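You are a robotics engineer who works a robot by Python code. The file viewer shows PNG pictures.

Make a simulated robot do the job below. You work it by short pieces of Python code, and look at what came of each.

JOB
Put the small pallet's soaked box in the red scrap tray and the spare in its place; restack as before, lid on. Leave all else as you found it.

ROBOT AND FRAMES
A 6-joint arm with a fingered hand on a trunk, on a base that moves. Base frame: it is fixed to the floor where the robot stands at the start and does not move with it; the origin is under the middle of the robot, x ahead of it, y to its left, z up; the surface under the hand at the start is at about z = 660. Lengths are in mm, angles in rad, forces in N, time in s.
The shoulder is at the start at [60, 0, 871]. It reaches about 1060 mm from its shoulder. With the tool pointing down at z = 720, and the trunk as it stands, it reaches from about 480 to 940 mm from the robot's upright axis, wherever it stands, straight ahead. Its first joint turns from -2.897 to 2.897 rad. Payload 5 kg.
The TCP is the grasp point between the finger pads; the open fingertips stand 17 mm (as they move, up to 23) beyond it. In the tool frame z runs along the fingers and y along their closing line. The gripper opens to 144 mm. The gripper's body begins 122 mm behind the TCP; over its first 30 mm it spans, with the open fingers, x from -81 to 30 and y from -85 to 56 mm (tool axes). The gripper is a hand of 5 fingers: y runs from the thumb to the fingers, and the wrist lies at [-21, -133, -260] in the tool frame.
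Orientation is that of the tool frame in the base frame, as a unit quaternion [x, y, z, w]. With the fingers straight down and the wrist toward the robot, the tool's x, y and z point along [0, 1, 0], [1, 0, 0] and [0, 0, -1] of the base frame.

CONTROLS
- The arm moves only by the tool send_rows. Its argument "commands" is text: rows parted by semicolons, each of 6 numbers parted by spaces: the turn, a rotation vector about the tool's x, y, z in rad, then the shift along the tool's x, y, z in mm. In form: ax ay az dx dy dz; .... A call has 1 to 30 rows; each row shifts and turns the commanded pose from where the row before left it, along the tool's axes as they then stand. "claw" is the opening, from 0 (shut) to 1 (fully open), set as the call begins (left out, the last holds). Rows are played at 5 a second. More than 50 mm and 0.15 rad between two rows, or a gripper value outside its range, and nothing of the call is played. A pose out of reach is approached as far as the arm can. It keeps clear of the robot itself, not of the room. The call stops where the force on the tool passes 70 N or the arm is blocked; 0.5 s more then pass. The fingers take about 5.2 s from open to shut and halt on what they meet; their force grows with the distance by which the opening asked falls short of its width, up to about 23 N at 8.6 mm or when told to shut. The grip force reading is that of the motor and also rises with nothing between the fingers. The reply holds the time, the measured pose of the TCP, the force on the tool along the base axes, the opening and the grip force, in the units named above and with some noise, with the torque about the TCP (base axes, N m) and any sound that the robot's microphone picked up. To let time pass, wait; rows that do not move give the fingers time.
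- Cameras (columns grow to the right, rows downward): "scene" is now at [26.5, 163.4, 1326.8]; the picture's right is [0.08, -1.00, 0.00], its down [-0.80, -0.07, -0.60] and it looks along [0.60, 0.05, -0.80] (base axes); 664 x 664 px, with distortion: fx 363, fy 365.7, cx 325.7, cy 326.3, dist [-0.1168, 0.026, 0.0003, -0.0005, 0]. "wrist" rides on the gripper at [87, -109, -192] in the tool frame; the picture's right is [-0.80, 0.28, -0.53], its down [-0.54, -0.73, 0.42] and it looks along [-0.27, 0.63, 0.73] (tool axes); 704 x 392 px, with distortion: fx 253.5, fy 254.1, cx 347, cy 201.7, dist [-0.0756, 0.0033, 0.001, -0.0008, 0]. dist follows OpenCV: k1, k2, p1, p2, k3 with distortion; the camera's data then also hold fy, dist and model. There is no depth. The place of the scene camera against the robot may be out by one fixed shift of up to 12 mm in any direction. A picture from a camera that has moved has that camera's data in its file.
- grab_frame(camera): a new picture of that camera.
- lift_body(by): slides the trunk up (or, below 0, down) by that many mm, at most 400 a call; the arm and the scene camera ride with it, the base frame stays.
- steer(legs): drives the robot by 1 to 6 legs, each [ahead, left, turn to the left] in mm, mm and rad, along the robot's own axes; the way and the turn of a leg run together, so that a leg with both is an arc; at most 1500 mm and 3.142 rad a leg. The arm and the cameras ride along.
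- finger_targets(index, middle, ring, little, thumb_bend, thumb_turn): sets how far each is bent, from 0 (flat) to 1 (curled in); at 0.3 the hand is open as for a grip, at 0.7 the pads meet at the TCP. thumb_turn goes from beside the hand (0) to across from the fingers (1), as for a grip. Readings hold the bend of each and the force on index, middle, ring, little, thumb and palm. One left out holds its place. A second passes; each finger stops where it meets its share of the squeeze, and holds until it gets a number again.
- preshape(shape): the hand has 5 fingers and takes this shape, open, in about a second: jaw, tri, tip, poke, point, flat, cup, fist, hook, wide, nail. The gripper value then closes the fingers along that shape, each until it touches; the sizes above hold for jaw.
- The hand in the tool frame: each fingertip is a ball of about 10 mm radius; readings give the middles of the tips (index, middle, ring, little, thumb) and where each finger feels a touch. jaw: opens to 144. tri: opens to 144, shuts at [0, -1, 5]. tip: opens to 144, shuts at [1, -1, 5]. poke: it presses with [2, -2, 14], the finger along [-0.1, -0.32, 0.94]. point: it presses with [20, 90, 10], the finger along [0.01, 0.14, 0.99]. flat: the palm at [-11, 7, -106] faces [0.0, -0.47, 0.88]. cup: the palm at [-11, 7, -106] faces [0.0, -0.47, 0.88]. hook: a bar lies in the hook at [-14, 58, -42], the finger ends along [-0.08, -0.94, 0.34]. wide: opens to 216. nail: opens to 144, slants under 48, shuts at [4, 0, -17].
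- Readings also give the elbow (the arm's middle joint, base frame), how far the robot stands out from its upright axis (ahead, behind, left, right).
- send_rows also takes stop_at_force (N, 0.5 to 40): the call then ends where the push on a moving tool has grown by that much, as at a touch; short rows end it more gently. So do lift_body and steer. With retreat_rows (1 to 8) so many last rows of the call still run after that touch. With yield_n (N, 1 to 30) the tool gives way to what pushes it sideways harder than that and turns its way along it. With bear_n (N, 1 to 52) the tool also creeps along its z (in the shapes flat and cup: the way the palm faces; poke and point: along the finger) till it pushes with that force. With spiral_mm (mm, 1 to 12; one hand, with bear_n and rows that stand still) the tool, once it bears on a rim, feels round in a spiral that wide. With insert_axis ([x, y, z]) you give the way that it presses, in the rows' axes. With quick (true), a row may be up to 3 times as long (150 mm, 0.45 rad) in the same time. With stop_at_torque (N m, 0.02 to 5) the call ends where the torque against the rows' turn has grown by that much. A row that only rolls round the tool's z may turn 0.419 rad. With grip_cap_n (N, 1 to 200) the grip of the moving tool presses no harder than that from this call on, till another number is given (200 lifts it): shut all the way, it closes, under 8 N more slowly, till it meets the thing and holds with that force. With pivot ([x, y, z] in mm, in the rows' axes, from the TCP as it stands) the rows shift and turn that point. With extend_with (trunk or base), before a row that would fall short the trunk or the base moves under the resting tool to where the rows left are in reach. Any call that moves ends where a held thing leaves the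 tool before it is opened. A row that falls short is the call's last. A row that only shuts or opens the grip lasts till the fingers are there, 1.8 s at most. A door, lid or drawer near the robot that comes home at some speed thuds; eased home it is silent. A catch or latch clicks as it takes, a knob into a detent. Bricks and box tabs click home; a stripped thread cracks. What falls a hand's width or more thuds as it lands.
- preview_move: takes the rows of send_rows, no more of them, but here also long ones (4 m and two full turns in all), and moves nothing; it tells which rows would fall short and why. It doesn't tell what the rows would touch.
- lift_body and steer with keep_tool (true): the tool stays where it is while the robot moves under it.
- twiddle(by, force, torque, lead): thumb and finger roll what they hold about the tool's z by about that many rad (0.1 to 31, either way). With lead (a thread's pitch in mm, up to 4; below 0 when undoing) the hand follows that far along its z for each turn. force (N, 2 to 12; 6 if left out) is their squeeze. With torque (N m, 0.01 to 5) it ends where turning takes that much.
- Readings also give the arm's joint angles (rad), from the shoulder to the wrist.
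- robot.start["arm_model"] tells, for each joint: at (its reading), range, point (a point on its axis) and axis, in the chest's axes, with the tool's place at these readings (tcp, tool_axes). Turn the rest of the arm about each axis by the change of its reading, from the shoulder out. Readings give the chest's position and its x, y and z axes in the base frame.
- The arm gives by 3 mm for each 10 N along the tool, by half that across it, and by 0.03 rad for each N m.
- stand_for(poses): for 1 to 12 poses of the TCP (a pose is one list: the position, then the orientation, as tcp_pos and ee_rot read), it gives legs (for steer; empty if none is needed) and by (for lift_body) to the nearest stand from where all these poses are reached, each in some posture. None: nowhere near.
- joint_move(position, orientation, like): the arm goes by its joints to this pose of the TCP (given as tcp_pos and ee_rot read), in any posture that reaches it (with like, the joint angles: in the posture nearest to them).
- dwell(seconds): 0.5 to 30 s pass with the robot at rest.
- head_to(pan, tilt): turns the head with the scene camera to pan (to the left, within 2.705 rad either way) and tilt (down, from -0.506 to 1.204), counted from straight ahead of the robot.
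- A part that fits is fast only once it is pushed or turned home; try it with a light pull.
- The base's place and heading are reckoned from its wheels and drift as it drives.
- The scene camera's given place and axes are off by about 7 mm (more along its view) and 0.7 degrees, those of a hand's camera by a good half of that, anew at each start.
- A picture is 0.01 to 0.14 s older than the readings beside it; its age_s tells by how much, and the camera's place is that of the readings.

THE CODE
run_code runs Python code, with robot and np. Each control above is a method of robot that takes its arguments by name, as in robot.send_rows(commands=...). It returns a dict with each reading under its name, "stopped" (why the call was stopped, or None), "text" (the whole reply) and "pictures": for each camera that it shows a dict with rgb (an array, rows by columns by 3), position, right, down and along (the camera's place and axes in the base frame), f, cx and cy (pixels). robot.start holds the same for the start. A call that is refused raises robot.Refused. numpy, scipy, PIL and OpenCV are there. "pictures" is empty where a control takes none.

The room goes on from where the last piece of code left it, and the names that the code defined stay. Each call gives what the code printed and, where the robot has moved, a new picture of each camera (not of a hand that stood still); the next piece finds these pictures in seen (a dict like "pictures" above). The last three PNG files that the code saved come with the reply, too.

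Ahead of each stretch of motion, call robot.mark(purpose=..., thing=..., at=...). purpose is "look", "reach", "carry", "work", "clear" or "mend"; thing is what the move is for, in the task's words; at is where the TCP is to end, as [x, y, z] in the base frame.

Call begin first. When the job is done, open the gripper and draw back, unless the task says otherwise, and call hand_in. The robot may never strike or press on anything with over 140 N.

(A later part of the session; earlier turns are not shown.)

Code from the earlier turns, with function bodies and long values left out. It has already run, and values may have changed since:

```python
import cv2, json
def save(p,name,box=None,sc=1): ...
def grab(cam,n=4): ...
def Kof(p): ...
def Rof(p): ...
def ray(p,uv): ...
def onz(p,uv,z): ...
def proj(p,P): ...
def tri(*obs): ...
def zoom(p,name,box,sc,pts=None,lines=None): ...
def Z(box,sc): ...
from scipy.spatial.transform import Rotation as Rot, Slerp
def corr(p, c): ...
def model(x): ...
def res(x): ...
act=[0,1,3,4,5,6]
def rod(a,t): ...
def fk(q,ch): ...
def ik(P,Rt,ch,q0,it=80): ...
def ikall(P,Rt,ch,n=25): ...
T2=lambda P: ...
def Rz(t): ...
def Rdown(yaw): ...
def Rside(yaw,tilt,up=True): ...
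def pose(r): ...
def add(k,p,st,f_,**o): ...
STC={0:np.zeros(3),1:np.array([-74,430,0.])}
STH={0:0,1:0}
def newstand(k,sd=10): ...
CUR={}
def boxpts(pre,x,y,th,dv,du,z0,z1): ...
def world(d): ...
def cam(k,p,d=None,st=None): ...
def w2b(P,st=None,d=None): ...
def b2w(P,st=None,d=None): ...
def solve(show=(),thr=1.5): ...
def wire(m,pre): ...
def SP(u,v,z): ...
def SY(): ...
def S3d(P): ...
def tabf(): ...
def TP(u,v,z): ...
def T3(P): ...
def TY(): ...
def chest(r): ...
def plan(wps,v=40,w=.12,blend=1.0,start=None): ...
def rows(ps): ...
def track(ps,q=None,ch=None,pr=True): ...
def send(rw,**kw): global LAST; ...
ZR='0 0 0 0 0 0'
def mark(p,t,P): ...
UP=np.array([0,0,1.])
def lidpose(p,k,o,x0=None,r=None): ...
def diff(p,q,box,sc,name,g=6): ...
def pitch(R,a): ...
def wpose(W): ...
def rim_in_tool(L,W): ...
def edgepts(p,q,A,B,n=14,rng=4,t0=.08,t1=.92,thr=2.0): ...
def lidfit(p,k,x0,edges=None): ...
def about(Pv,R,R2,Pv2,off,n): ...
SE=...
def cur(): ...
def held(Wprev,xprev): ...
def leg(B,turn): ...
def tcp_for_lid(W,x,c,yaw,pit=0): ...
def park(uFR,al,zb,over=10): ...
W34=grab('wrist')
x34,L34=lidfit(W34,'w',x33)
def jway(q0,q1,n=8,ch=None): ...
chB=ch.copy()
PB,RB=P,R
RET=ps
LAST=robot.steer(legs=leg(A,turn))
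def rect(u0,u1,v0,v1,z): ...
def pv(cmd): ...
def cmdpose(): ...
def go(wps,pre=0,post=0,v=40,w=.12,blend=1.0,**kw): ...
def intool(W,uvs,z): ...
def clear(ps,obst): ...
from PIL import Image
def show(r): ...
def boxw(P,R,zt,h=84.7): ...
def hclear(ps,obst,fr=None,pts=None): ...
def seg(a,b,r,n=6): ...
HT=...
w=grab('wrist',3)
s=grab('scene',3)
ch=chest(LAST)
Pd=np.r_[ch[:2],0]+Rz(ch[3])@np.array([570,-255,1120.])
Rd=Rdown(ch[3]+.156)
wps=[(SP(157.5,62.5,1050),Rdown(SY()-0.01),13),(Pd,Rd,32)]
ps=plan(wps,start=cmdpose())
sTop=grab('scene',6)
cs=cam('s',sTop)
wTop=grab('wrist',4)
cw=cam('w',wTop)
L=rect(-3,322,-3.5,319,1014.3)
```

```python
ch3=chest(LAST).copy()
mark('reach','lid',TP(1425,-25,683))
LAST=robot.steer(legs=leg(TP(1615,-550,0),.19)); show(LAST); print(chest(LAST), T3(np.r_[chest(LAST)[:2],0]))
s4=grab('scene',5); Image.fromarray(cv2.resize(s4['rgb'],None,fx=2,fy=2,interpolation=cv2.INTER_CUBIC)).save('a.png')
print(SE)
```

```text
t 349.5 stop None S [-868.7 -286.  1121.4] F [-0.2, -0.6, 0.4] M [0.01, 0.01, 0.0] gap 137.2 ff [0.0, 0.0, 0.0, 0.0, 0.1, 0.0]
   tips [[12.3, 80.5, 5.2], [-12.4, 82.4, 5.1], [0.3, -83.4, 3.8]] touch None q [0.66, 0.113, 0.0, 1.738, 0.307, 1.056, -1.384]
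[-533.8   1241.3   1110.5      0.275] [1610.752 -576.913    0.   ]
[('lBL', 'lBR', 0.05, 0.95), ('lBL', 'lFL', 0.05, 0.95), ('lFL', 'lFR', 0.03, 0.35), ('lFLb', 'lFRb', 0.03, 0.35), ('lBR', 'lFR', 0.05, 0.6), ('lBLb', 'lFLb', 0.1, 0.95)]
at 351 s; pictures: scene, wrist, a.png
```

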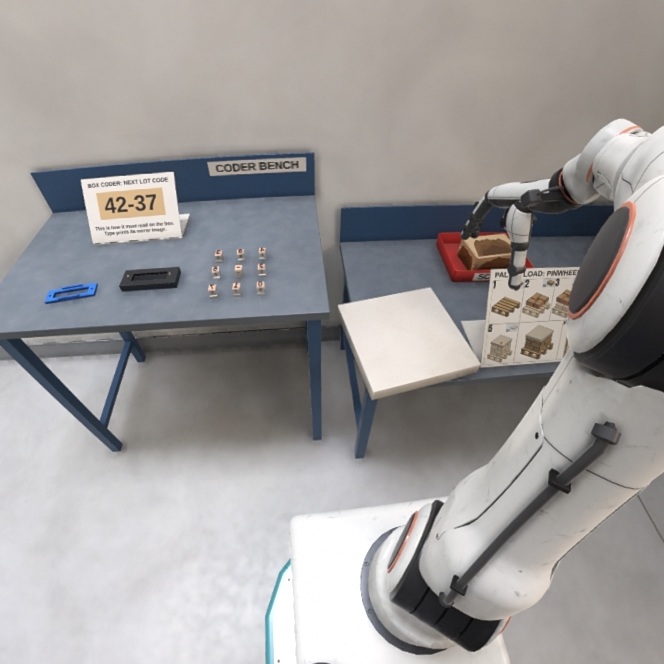

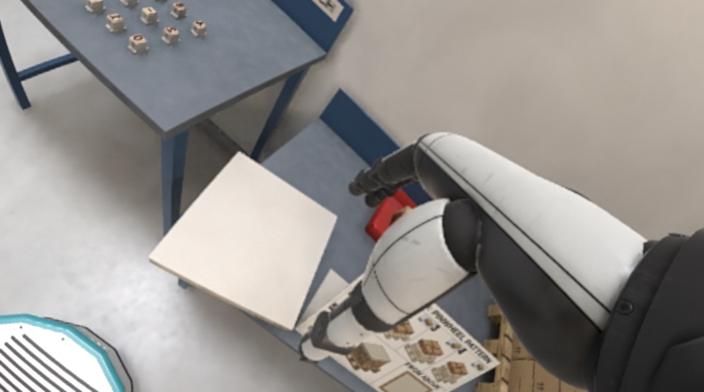

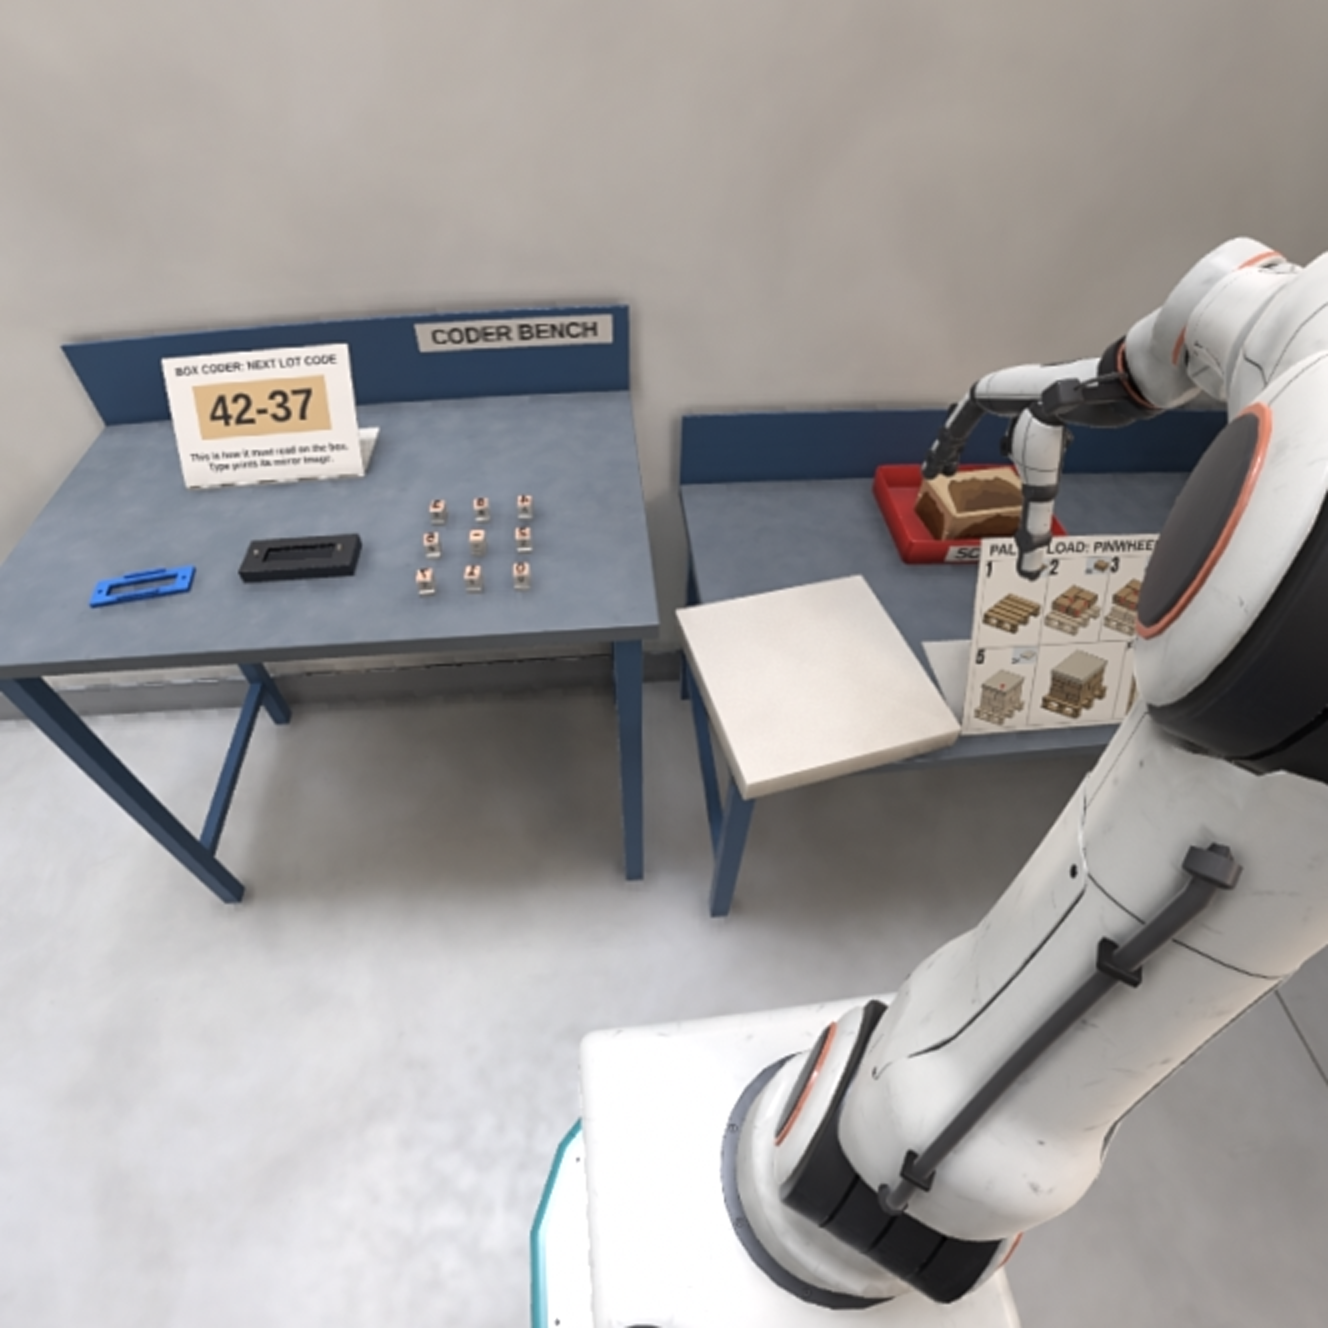

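```python
print(STC,STH)
w4=grab('wrist',4)
print([k for k in world(CUR)])
```

```text
{0: array([0., 0., 0.]), 1: array([-74., 430.,   0.]), 2: array([-505.9, 1257.7,    0. ]), 3: array([-72.2, 413.2,   0. ])} {0: 0, 1: 0, 2: np.float64(0.24854384010556066), 3: np.float64(0.03991074120834298)}
['lFL', 'lFR', 'lBR', 'lBL', 'lFLb', 'lFRb', 'pFL', 'pFR', 'pFLb', 'pFRb', 's0L', 's0R', 's1L', 's1R', 's2L', 's2R', 'g0', 'g1', 'g2', 'h1', 'h2', 'bFL', 'bFLb', 'bFR', 'bFRb', 'bBR', 'bBRb', 'bBL', 'bBLb', 'nR', 'nM', 'nL', 'cRt', 'cLt', 'tFR', 'tFL', 'tBL', 'cR', 'cL', 'cRf', 'cLf']
at 354 s; pictures: none, as the robot has not moved
```

```python
ch4=chest(LAST).copy(); STC[4]=np.r_[ch4[:2],0]; STH[4]=ch4[3]; newstand(4,25)
for k in ('ox4','oy4','ot4'): CUR[k]=0.
ST=4
h=Z((0,0,664,664),2)
o={'lBL':h(676,609),'lBR':h(861,575),'lFR':h(961,727),'lFL':h(747,784),'lFLb':h(746,799)}
xs,Ls=lidpose(s4,'s',o,x34)
AE=[('lBL','lBR',.05,.95),('lBL','lFL',.05,.95),('lFL','lFR',.05,.95),('lFLb','lFRb',.05,.95),('lBR','lFR',.05,.7)]
xs,Ls=lidfit(s4,'s',xs,AE); print()
xw,Lw=lidfit(w4,'w',xs,[('lBL','lBR',.05,.95),('lBL','lFL',.05,.95),('lFLb','lFRb',.05,.95),('lFL','lFR',.05,.95),('lBR','lFR',.05,.95)]); print()
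m=world(CUR)
zoom(cam('s',s4),'a.png',(300,180,600,440),4,lines=wire(Ls,'l'),pts=w2b([m[n] for n in ('tFL','tBL','cL','cLf','cLt')]))
zoom(cam('w',w4),'b.png',(120,80,420,360),4,lines=wire(Ls,'l'))
zoom(cam('s',s4),'c.png',(300,180,600,440),4)
```

```text
lid c [ 220.2 1257.8  701.4] rpy [ 0.002 -0.006  0.441] rms 0.4
lid c [ 213.8 1260.3  707.9] rpy [-0.003 -0.004  0.437] n 50 med 0.08 | 
lid c [ 217.3 1259.4  706.1] rpy [ 0.002 -0.011  0.44 ] n 50 med 0.16 |
at 354 s; pictures: a.png, b.png, c.png
```

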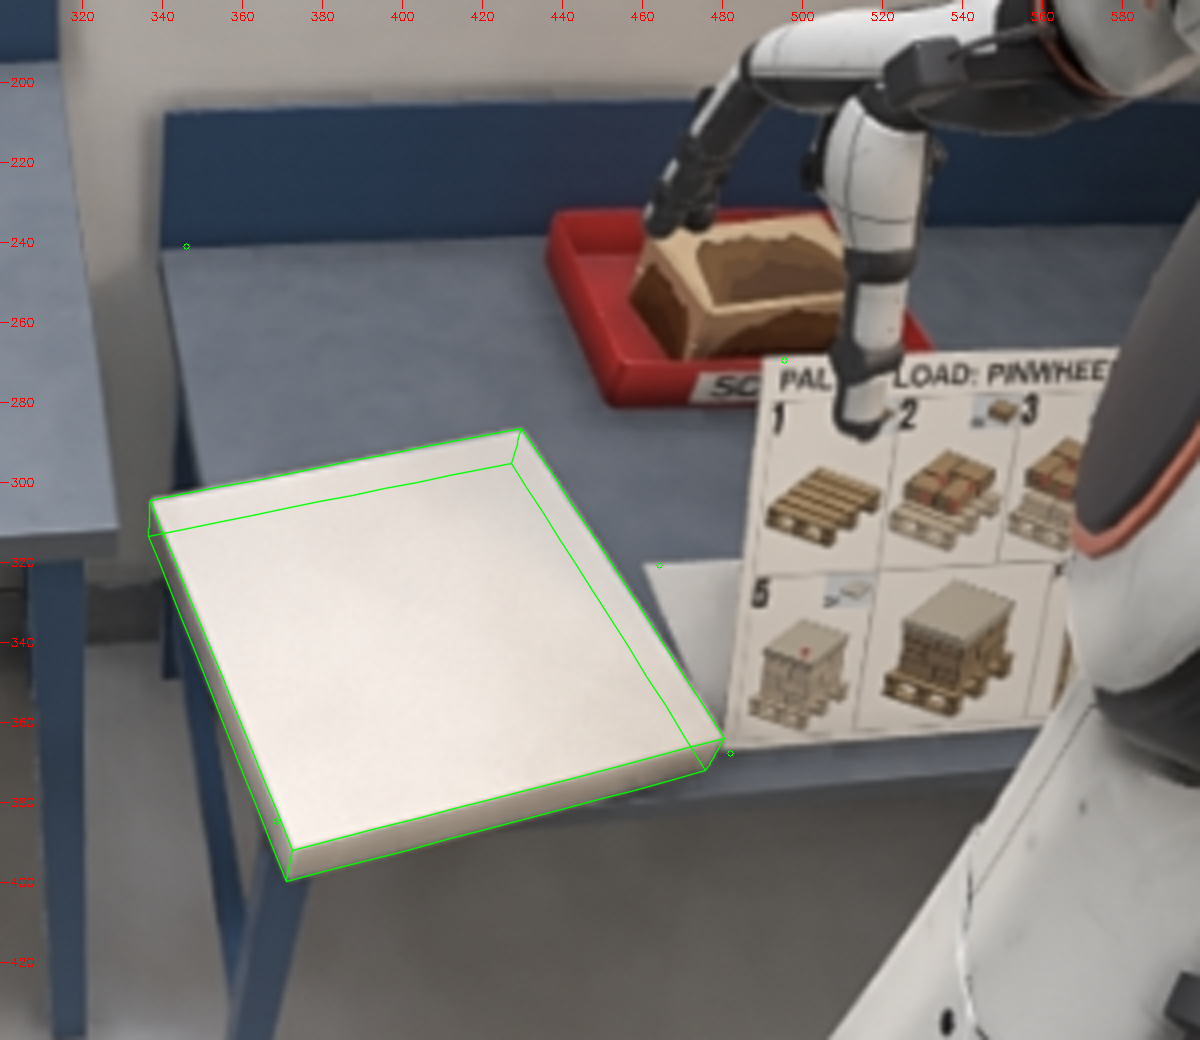

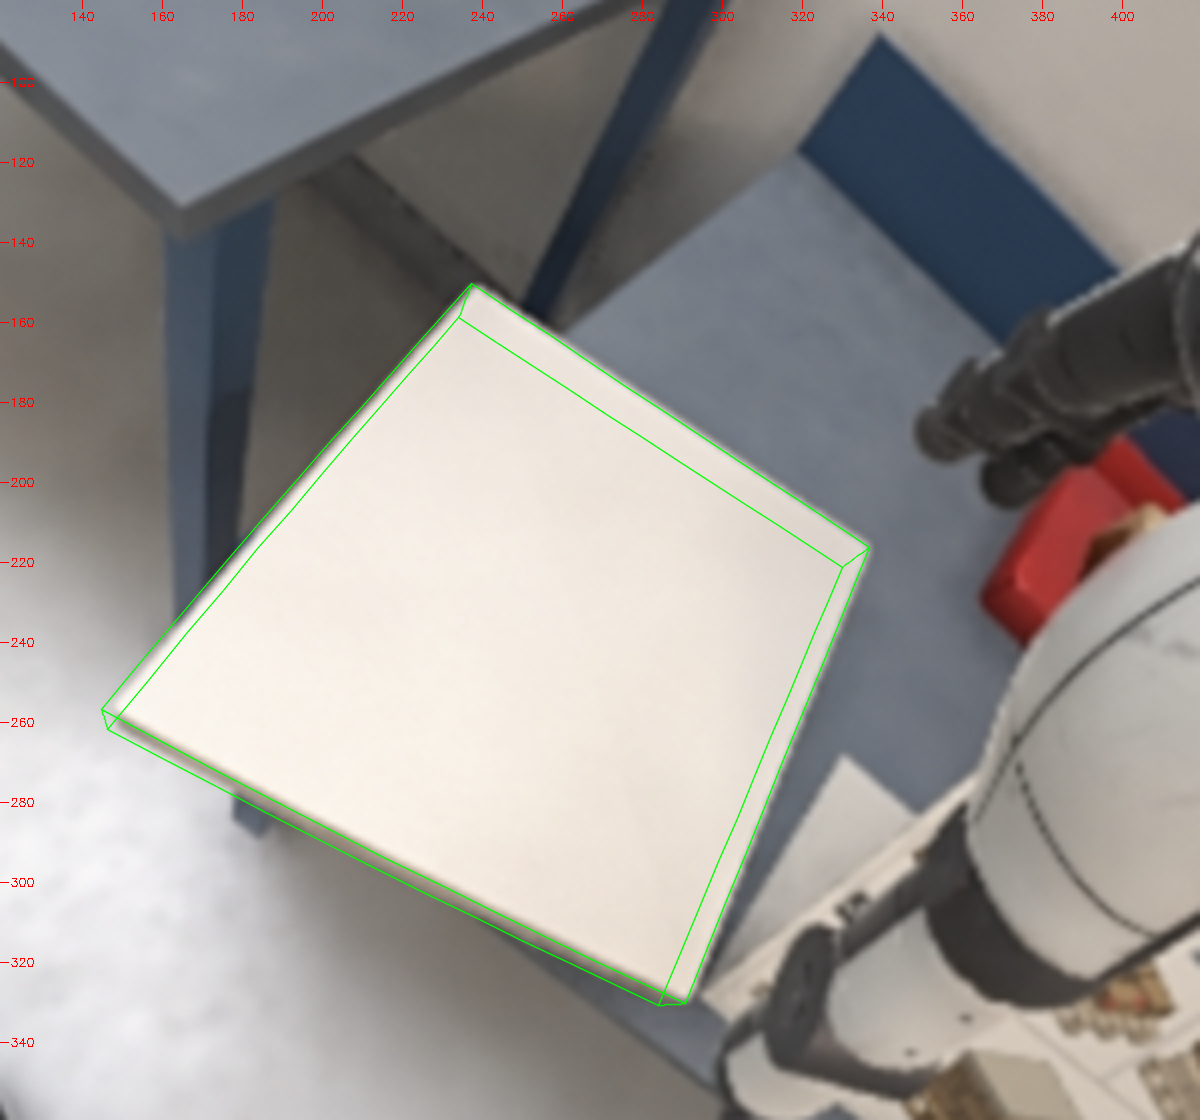

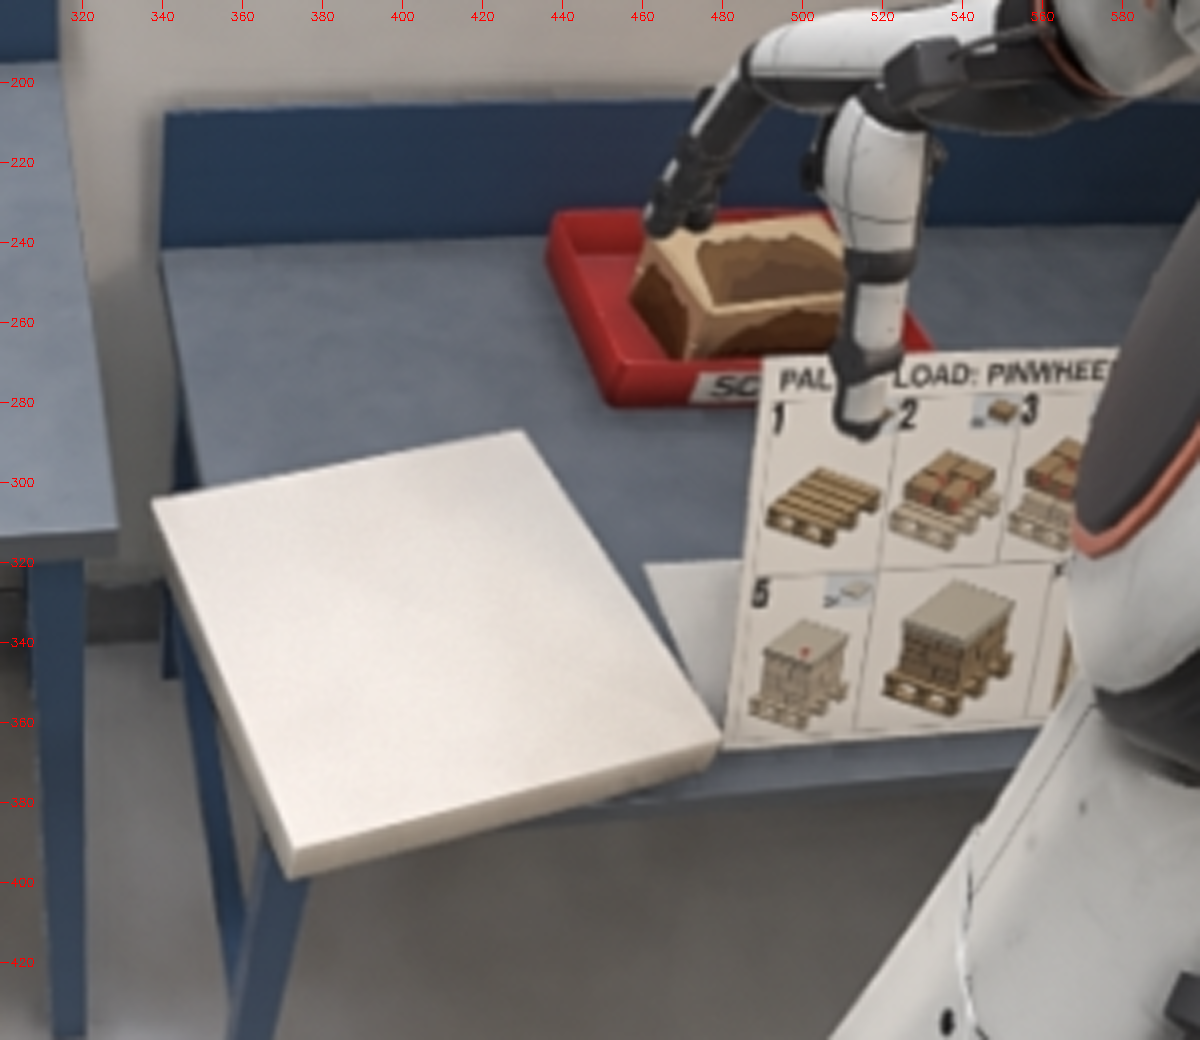

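```python
add('s',s4,4,Z((300,180,600,440),4),tBL=(162,250),cLf=(643,564),cLt=(763,357),cL=(722,749))
solve(show=('ox4','oy4','ot4','x','y','th','lw','lh'),thr=3)
rim_in_tool(L34,W34)
def lidpts(x):
    L=boxpts('l',0,0,0,CUR['lw'],CUR['lw'],-CUR['lh'],0); Rl=Rot.from_euler('xyz',x[3:]).as_matrix()
    return {n:x[:3]+Rl@v for n,v in L.items()}
def grip_pose(L,yaw,ty=21,tz=12.1,fr=.45):
    R=Rside(yaw-0.025,0.31,False); E=L['lFLb']+fr*(L['lFRb']-L['lFLb']); return E-R@np.array([0,ty,tz]),R
xl=np.array([219,1258.5,702.3,0,0,.439]); Ll=lidpts(xl)
PG,RGp=grip_pose(Ll,xl[5]); print(PG,T3(PG)); print({n:T3(v).round(0).tolist() for n,v in Ll.items() if n[-1]=='b'})
fw=Rz(xl[5])[:,0]
def viaRobot(P,R): d=Rz(ch4[3]-chB[3]); return d@(P-np.r_[chB[:2],0])+np.r_[ch4[:2],0], d@R
def viaLid(P,R): d=Rz(xl[5]-x34[5]); return d@(P-np.r_[x34[:2],0])+np.r_[xl[:2],0], d@R
Pc,Rc=cmdpose(); print(Pc-viaRobot(*RET[-1])[0],Rot.from_matrix(Rc@viaRobot(*RET[-1])[1].T).as_rotvec())
q0=np.array(LAST['joint angles'])
Q=track([viaRobot(*p) for p in RET[::-1]]); print(Q[:,act].round(2))
```

```text
0 s rms 0.59 {}
1 s rms 0.59 {}
2 w rms 0.93 {}
3 s rms 0.72 {}
4 s rms 0.43 {}
5 w rms 0.46 {}
6 w rms 0.37 {}
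7 w rms 0.56 {}
8 s rms 0.42 {}
9 s rms 0.57 {}
10 s rms 0.24 {}
11 w rms 0.42 {}
12 s rms 0.57 {}
13 w rms 0.67 {}
14 s rms 0.3 {}
 hand w [-2.   0.1] hand w [-0.8 -0.3] hand w [ 0.1 -0.7] hand w [-0.1  1.7] hand s [-0.3  0.9] hand s [-0.5 -0.5] hand w [ 1.3 -1.3] hand w [ 2.  -0.4] hand w [ 2.1 -1.4] hand s [1.3 1. ]
ox4 -3.859±3.5; oy4 -11.82±6.4; ot4 0.02847±0.006; x 506±1; y 334.4±0.92; th 0.1559±0.0021; lw 339.4±0.66; lh 42.56±0.37
lFL [  0.  -21.5   0.7] 0.456; lFLb [ 0.  18.8 14.5] 0.453; pitch in tool -0.33 yaw 0.001 roll -0.023
[  53.47  1199.666  683.426] [1427.22   -17.795  683.426]
{'lFLb': [1578.0, -40.0, 660.0], 'lFRb': [1244.0, 21.0, 660.0], 'lBRb': [1306.0, 355.0, 660.0], 'lBLb': [1640.0, 293.0, 660.0]}
[2.081 0.343 0.152] [-0.003 -0.001  0.003]
29 rows; err 0.0001 max step 0.14 min [ 0.66  0.11  1.74  0.31  0.61 -1.38] max [0.81 0.88 2.46 2.07 1.05 0.14] end [ 0.68  0.88  2.24  2.07  0.67 -0.11]
[[ 0.66  0.11  1.74  0.31  1.05 -1.38]
 [ 0.66  0.12  1.75  0.32  1.05 -1.36]
 [ 0.67  0.13  1.77  0.37  1.04 -1.3 ]
 [ 0.67  0.15  1.81  0.43  1.01 -1.23]
 [ 0.68  0.17  1.84  0.5   0.99 -1.15]
 [ 0.69  0.18  1.88  0.56  0.97 -1.08]
 [ 0.7   0.2   1.91  0.63  0.95 -1.01]
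 [ 0.7   0.22  1.95  0.69  0.93 -0.94]
 [ 0.71  0.23  1.98  0.75  0.91 -0.86]
 [ 0.72  0.25  2.01  0.82  0.89 -0.79]
 [ 0.73  0.26  2.05  0.88  0.87 -0.72]
 [ 0.73  0.28  2.08  0.94  0.85 -0.65]
 [ 0.74  0.3   2.11  1.    0.82 -0.59]
 [ 0.75  0.31  2.15  1.07  0.8  -0.52]
 [ 0.75  0.33  2.18  1.13  0.78 -0.45]
 [ 0.76  0.34  2.21  1.19  0.76 -0.38]
 [ 0.77  0.36  2.24  1.25  0.74 -0.31]
 [ 0.77  0.38  2.28  1.31  0.72 -0.24]
 [ 0.78  0.39  2.31  1.37  0.71 -0.18]
 [ 0.79  0.41  2.34  1.43  0.69 -0.11]
 [ 0.79  0.42  2.37  1.49  0.67 -0.04]
 [ 0.8   0.44  2.4   1.55  0.65  0.02]
 [ 0.8   0.45  2.44  1.61  0.63  0.09]
 [ 0.81  0.47  2.46  1.67  0.61  0.14]
 [ 0.81  0.55  2.45  1.78  0.62  0.1 ]
 [ 0.79  0.69  2.4   1.91  0.65 -0.04]
 [ 0.76  0.8   2.34  1.99  0.68 -0.13]
 [ 0.72  0.85  2.29  2.04  0.68 -0.13]
 [ 0.69  0.88  2.25  2.06  0.68 -0.12]
 [ 0.68  0.88  2.24  2.07  0.67 -0.11]]
at 358 s; pictures: scene, wrist
```

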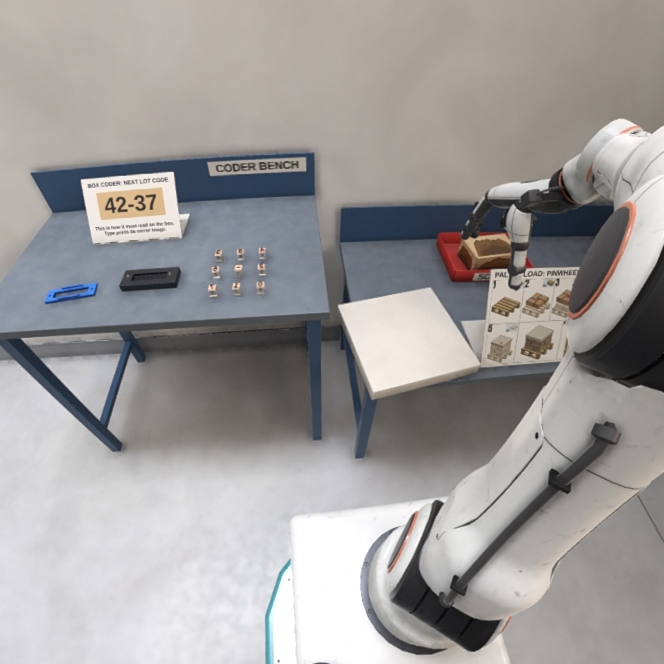

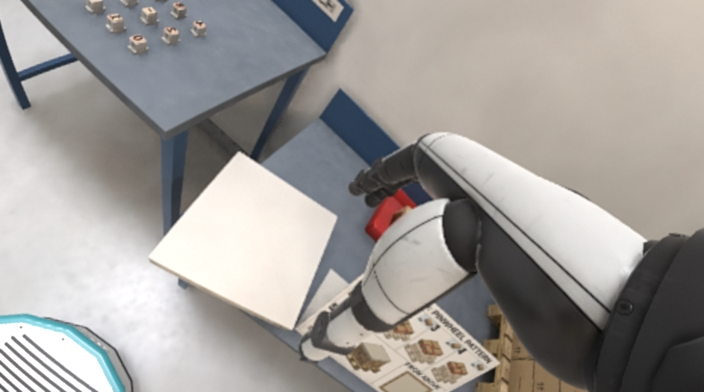

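```python
qA,e=ik(PG-55*fw+115*UP,RGp,ch4,Q[23]); print(e,qA[act].round(2))
wps=[(p,r_,40) for p,r_ in jway(q0,qA,8)]+[(PG-42*fw+15*UP,RGp,30),(PG-18*fw+1*UP,RGp,12)]
ps=plan(wps,start=cmdpose(),w=.145); Qp=track(ps)
TOB=[([809,33,660],[1227,225,925]),([0,0,620],[1600,700,660]),([1683,100,0],[2800,800,875])]
hclear(ps[:20],TOB,fr=T3,pts=HT)
t=robot.preview_move(commands='; '.join(rows(ps)[:30]))['text']; print(t[:100], len(ps))
print(max(np.linalg.norm(Rot.from_matrix(a[1].T@b[1]).as_rotvec()) for a,b in zip(ps,ps[1:])))
```

```text
2.438062552335431e-05 [0.75 0.5  2.46 1.86 0.6  0.13]
31 rows; err 0.0001 max step 0.1 min [ 0.66  0.12  1.74  0.31  0.61 -1.38] max [0.75 0.9  2.44 2.15 1.05 0.07] end [ 0.66  0.9   2.24  2.15  0.71 -0.18]
hand clearances [(98.6, 16), (129.9, 19), (229.2, 16)]
every row is in reach
fingertips at the last pose, as now bent (base frame): [[21.0, 1172.0, 607.0], 32
0.1399152188132969
at 361 s; pictures: scene, wrist
```

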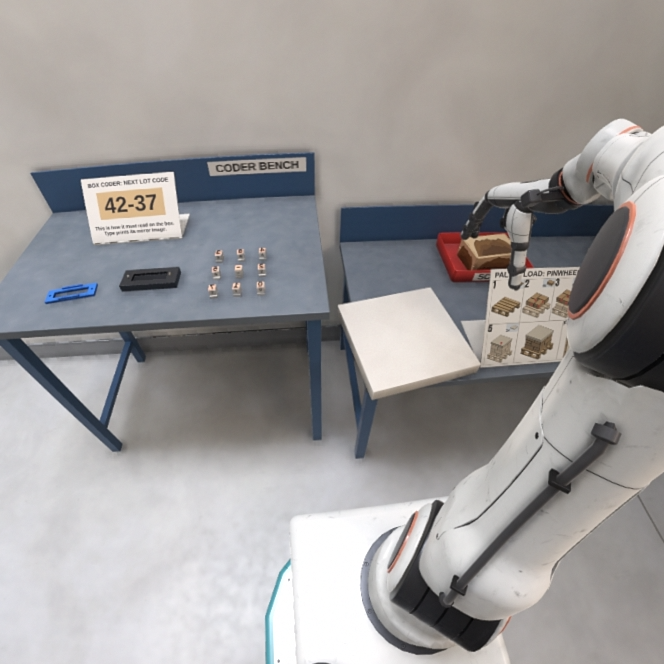

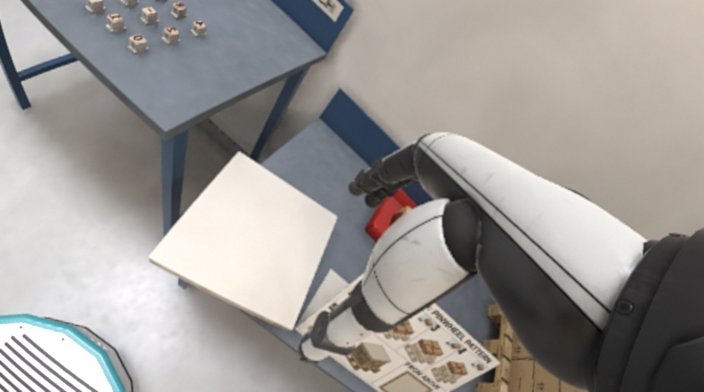

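```python
wps=[(p,r_,40) for p,r_ in jway(q0,qA,8)]+[(PG-42*fw+15*UP,RGp,33),(PG-18*fw+1*UP,RGp,14)]
ps=plan(wps,start=cmdpose(),w=.149); print(len(ps),max(np.linalg.norm(Rot.from_matrix(a[1].T@b[1]).as_rotvec()) for a,b in zip(ps,ps[1:])))
mark('reach','lid',PG)
r=go(wps,w=.149,claw=.41)
W40=grab('wrist',4); x40,L40=lidfit(W40,'w',xl); rim_in_tool(L40,W40)
zoom(cam('w',W40),'a.png',(0,0,704,392),2,lines=wire(L40,'l'))
zoom(cam('w',W34),'b.png',(0,0,704,392),2,lines=wire(L34,'l'))
```

```text
30 0.1476013535886244
t 371.8 stop None S [-915.8 -328.1  685.4] F [-0.4, 0.2, 0.1] M [-0.03, -0.01, -0.01] gap 59.2 ff [0.1, 0.0, 0.1, 0.1, 0.0, 0.0]
   tips [[12.7, 40.8, 6.3], [-12.9, 38.7, 5.1], [0.9, -41.1, 3.8]] touch None q [0.665, 0.894, 0.0, 2.246, 2.149, 0.716, -0.178]
   true S [-916.4 -326.8  685.2] rot err [ 0.004 -0.001 -0.003]
lid c [ 213.5 1259.6  702.1] rpy [-0.003  0.006  0.434] n 64 med 0.21 | lFL [  0.  -22.1  10.8] 0.461; lFLb [ 0.  18.6 23.5] 0.46; pitch in tool -0.301 yaw -0.024 roll -0.012
at 372 s; pictures: scene, wrist, a.png, b.png
```

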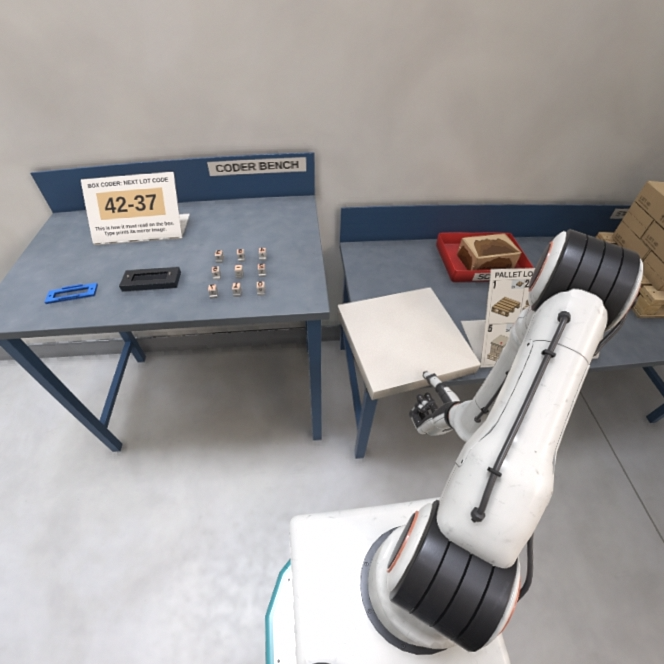

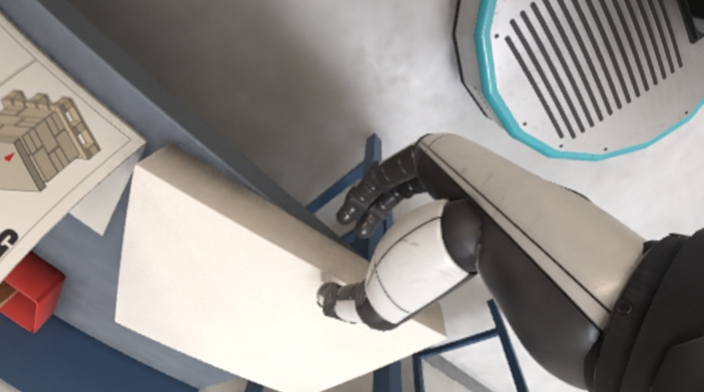

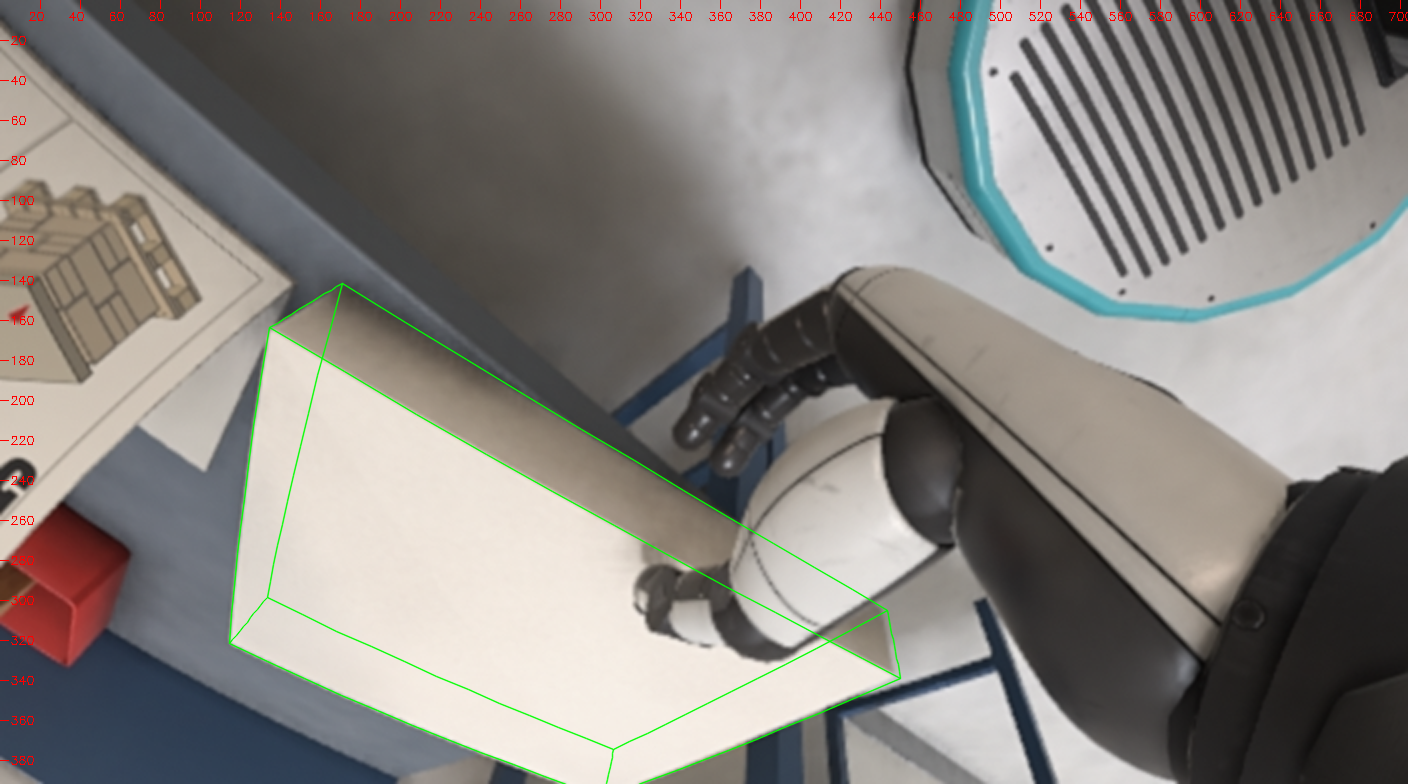

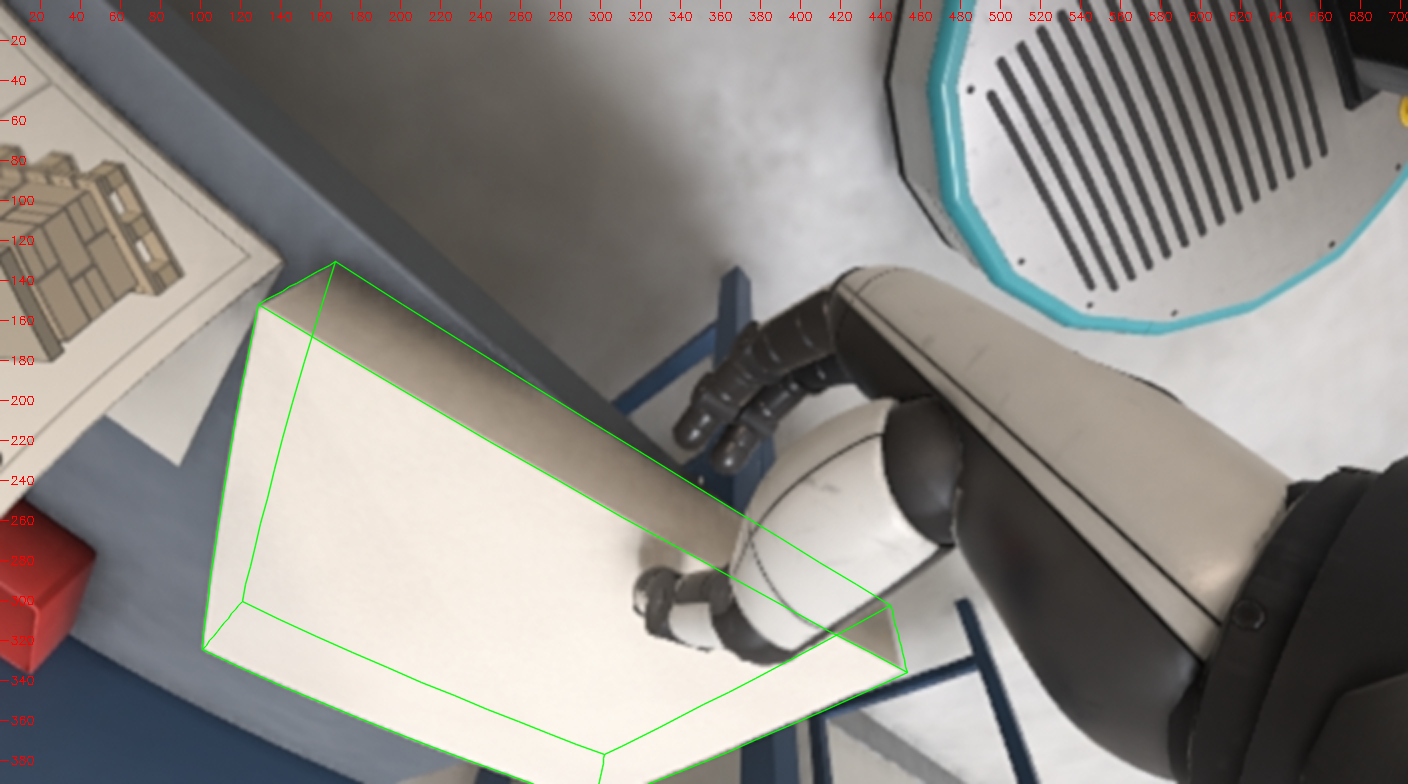

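```python
cw=cam('w',W40); P,R=wpose(W40); h=Z((0,0,704,392),2)
A_,B_=[R.T@(onz(cw,h(*p),659.8)-P) for p in [(200,128),(600,428)]]
print('table edge at x=0,12', [(A_+(B_-A_)*(x-A_[0])/(B_[0]-A_[0])).round(1) for x in (0,12.7,22)])
zoom(cw,'b.png',(180,80,420,330),4,lines=[(TP(1100,0,660),TP(1590,0,660))])
r=send(['0 0 0 -1.5 -1.0 4','0 0 0 -1.5 -0.8 3.5','0 0 0 -0.5 -0.4 2.5','0 0 0 0 -0.2 1.2',ZR])
W41=grab('wrist',4); x41,L41=lidfit(W41,'w',x40); rim_in_tool(L41,W41)
zoom(cam('w',W41),'a.png',(280,150,460,350),5)
```

```text
table edge at x=0,12 [array([ 0. , 19.3, 23.3]), array([12.7, 19.6, 22.3]), array([22. , 19.8, 21.5])]
t 372.8 stop None S [-921.3 -318.1  683.4] F [0.6, 0.5, -0.3] M [-0.01, 0.01, 0.01] gap 59.2 ff [0.0, 0.1, 0.0, 0.1, 0.0, 0.0]
   tips [[12.7, 40.8, 6.3], [-12.9, 38.7, 5.1], [0.9, -41.1, 3.8]] touch None q [0.635, 0.901, 0.0, 2.231, 2.171, 0.709, -0.164]
lid c [ 212.2 1258.9  703.3] rpy [-0.006  0.009  0.431] n 64 med 0.22 | lFL [  0.  -22.   -1.7] 0.455; lFLb [ 0.  18.7 10.8] 0.453; pitch in tool -0.299 yaw -0.02 roll -0.014
at 373 s; pictures: scene, wrist, b.png, a.png
```

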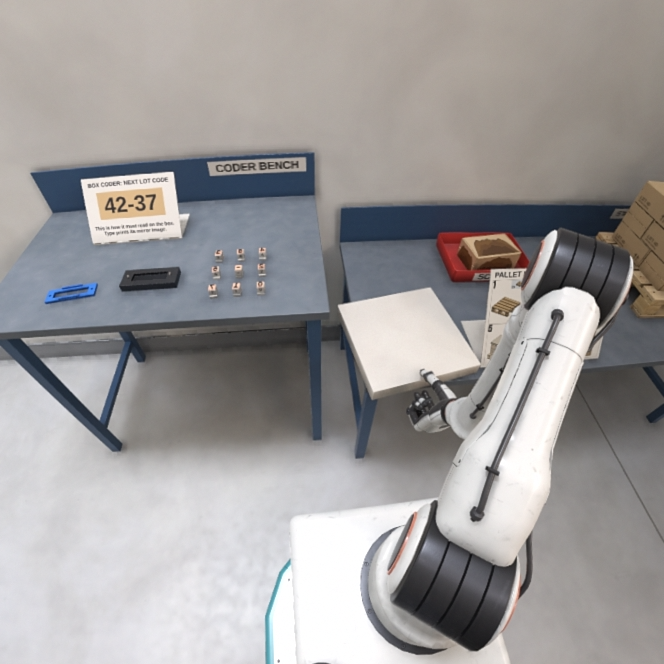

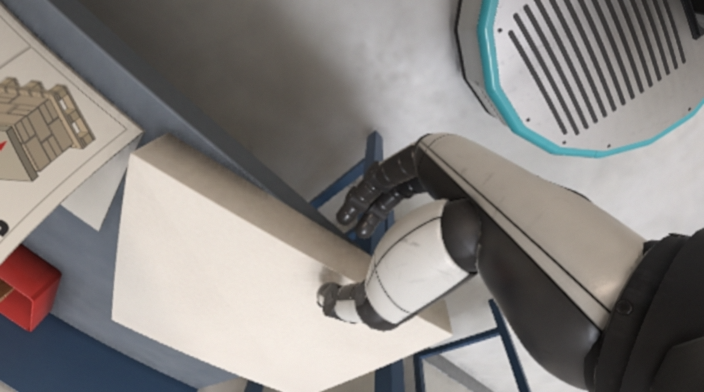

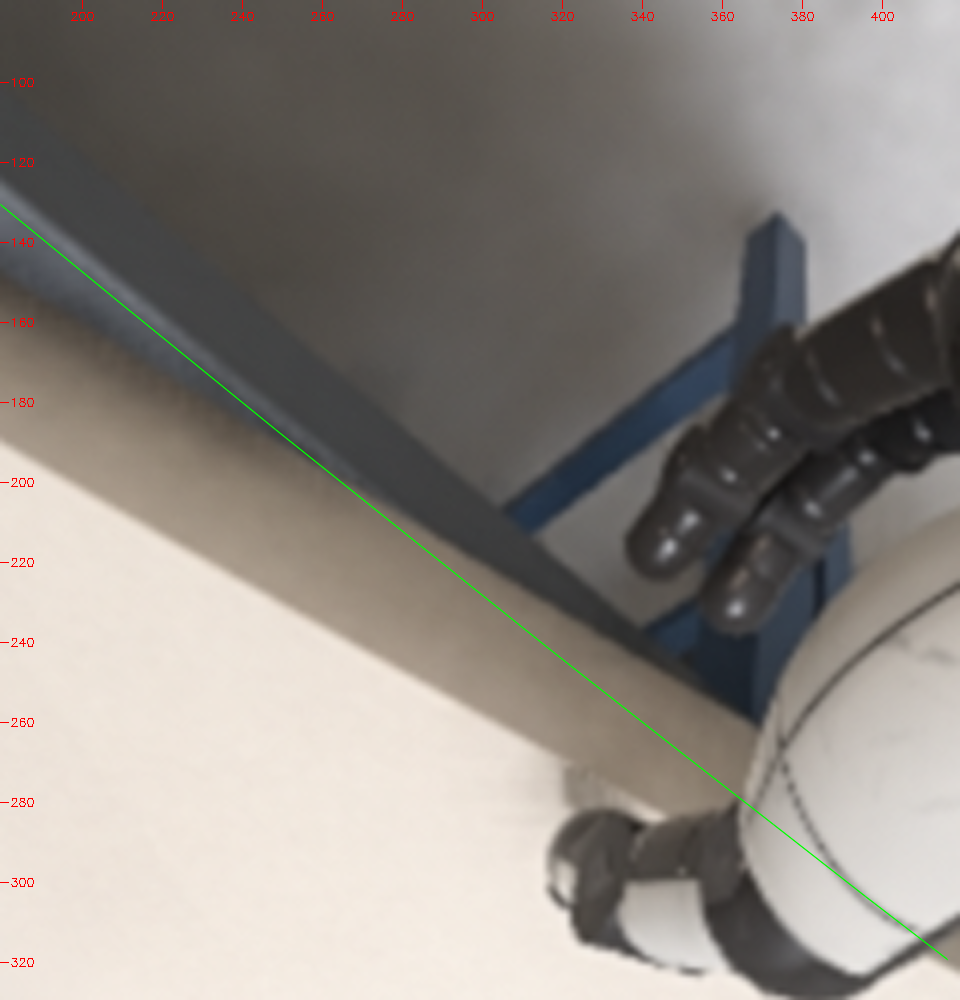

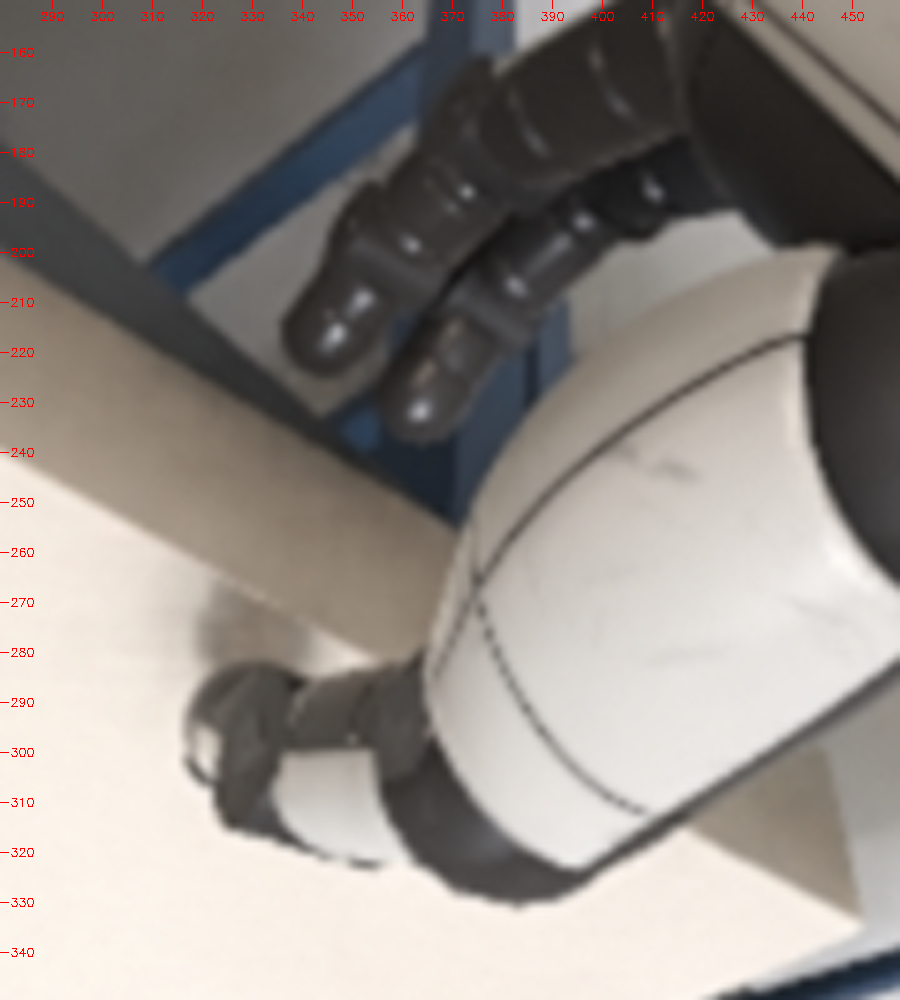

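```python
r=send(['0 0 0 0 -2.0 -1.0',ZR])
for i in range(2):
    W42=grab('wrist',4); x42,L42=lidfit(W42,'w',x41); rim_in_tool(L42,W42)
print(wpose(W41)[0],wpose(W42)[0])
for k in range(20,35):
    if f'W{k}' in globals() and f'L{k}' in globals():
        try: print(k,end=' '); rim_in_tool(globals()[f'L{k}'],globals()[f'W{k}'])
        except Exception as e: print('x')
```

```text
t 373.3 stop None S [-920.6 -318.   684.2] F [0.5, -0.1, 0.0] M [0.0, -0.02, -0.03] gap 59.2 ff [0.0, 0.0, 0.0, 0.0, 0.1, 0.0]
   tips [[12.7, 40.8, 6.3], [-12.9, 38.7, 5.1], [0.9, -41.1, 3.8]] touch None q [0.637, 0.894, 0.0, 2.236, 2.168, 0.705, -0.161]
lid c [ 208.7 1259.3  704.3] rpy [-0.008  0.013  0.429] n 64 med 0.24 | lFL [  0.  -20.9  -2.9] 0.459; lFLb [ 0.  19.8  9.4] 0.458; pitch in tool -0.295 yaw -0.018 roll -0.016
lid c [ 208.7 1259.3  704.3] rpy [-0.008  0.013  0.429] n 64 med 0.24 | lFL [  0.  -20.9  -2.9] 0.459; lFLb [ 0.  19.8  9.5] 0.458; pitch in tool -0.295 yaw -0.018 roll -0.016
[  46.865 1200.073  683.254] [  45.313 1199.916  685.559]
20 lFL [  0.  -10.1   8.2] 0.433; lFLb [ 0.  31.4 17.7] 0.434; pitch in tool -0.225 yaw -0.015 roll 0.006
21 lFL [  0.  -10.9   7.9] 0.434; lFLb [ 0.  30.6 17.5] 0.434; pitch in tool -0.229 yaw -0.014 roll -0.004
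24 lFL [  0.  -11.6   7.4] 0.435; lFLb [ 0.  30.2 15.3] 0.433; pitch in tool -0.187 yaw -0.066 roll -0.023
25 lFL [  0.  -11.5   7.3] 0.433; lFLb [ 0.  30.2 15.2] 0.433; pitch in tool -0.187 yaw -0.064 roll -0.018
26 lFL [ 0.  -5.9  3.1] 0.432; lFLb [ 0.  34.  17.7] 0.433; pitch in tool -0.351 yaw -0.015 roll -0.0
27 lFL [ 0.  44.8 25.4] 0.427; lFLb [ 0.  84.  41.8] 0.427; pitch in tool -0.396 yaw 0.032 roll 0.015
28 lFL [  0.  -13.5  -0.1] 0.45; lFLb [ 0.  27.  12.7] 0.45; pitch in tool -0.307 yaw -0.029 roll -0.005
29 lFL [  0.  -21.    2.7] 0.451; lFLb [ 0.  19.3 16.1] 0.451; pitch in tool -0.322 yaw -0.02 roll -0.004
30 lFL [  0.  -19.8   2.6] 0.453; lFLb [ 0.  20.3 16.7] 0.45; pitch in tool -0.337 yaw -0.014 roll -0.026
31 lFL [  0.  -20.    2.7] 0.452; lFLb [ 0.  20.2 16.6] 0.449; pitch in tool -0.332 yaw -0.013 roll -0.024
32 lFL [  0.  -19.7   2.7] 0.454; lFLb [ 0.  20.5 16.7] 0.451; pitch in tool -0.336 yaw -0.003 roll -0.022
33 lFL [  0.  -20.6   0.4] 0.459; lFLb [ 0.  19.7 14.1] 0.455; pitch in tool -0.328 yaw 0.003 roll -0.023
34 lFL [  0.  -21.5   0.7] 0.456; lFLb [ 0.  18.8 14.5] 0.453; pitch in tool -0.33 yaw 0.001 roll -0.023
at 373 s; pictures: scene, wrist
```

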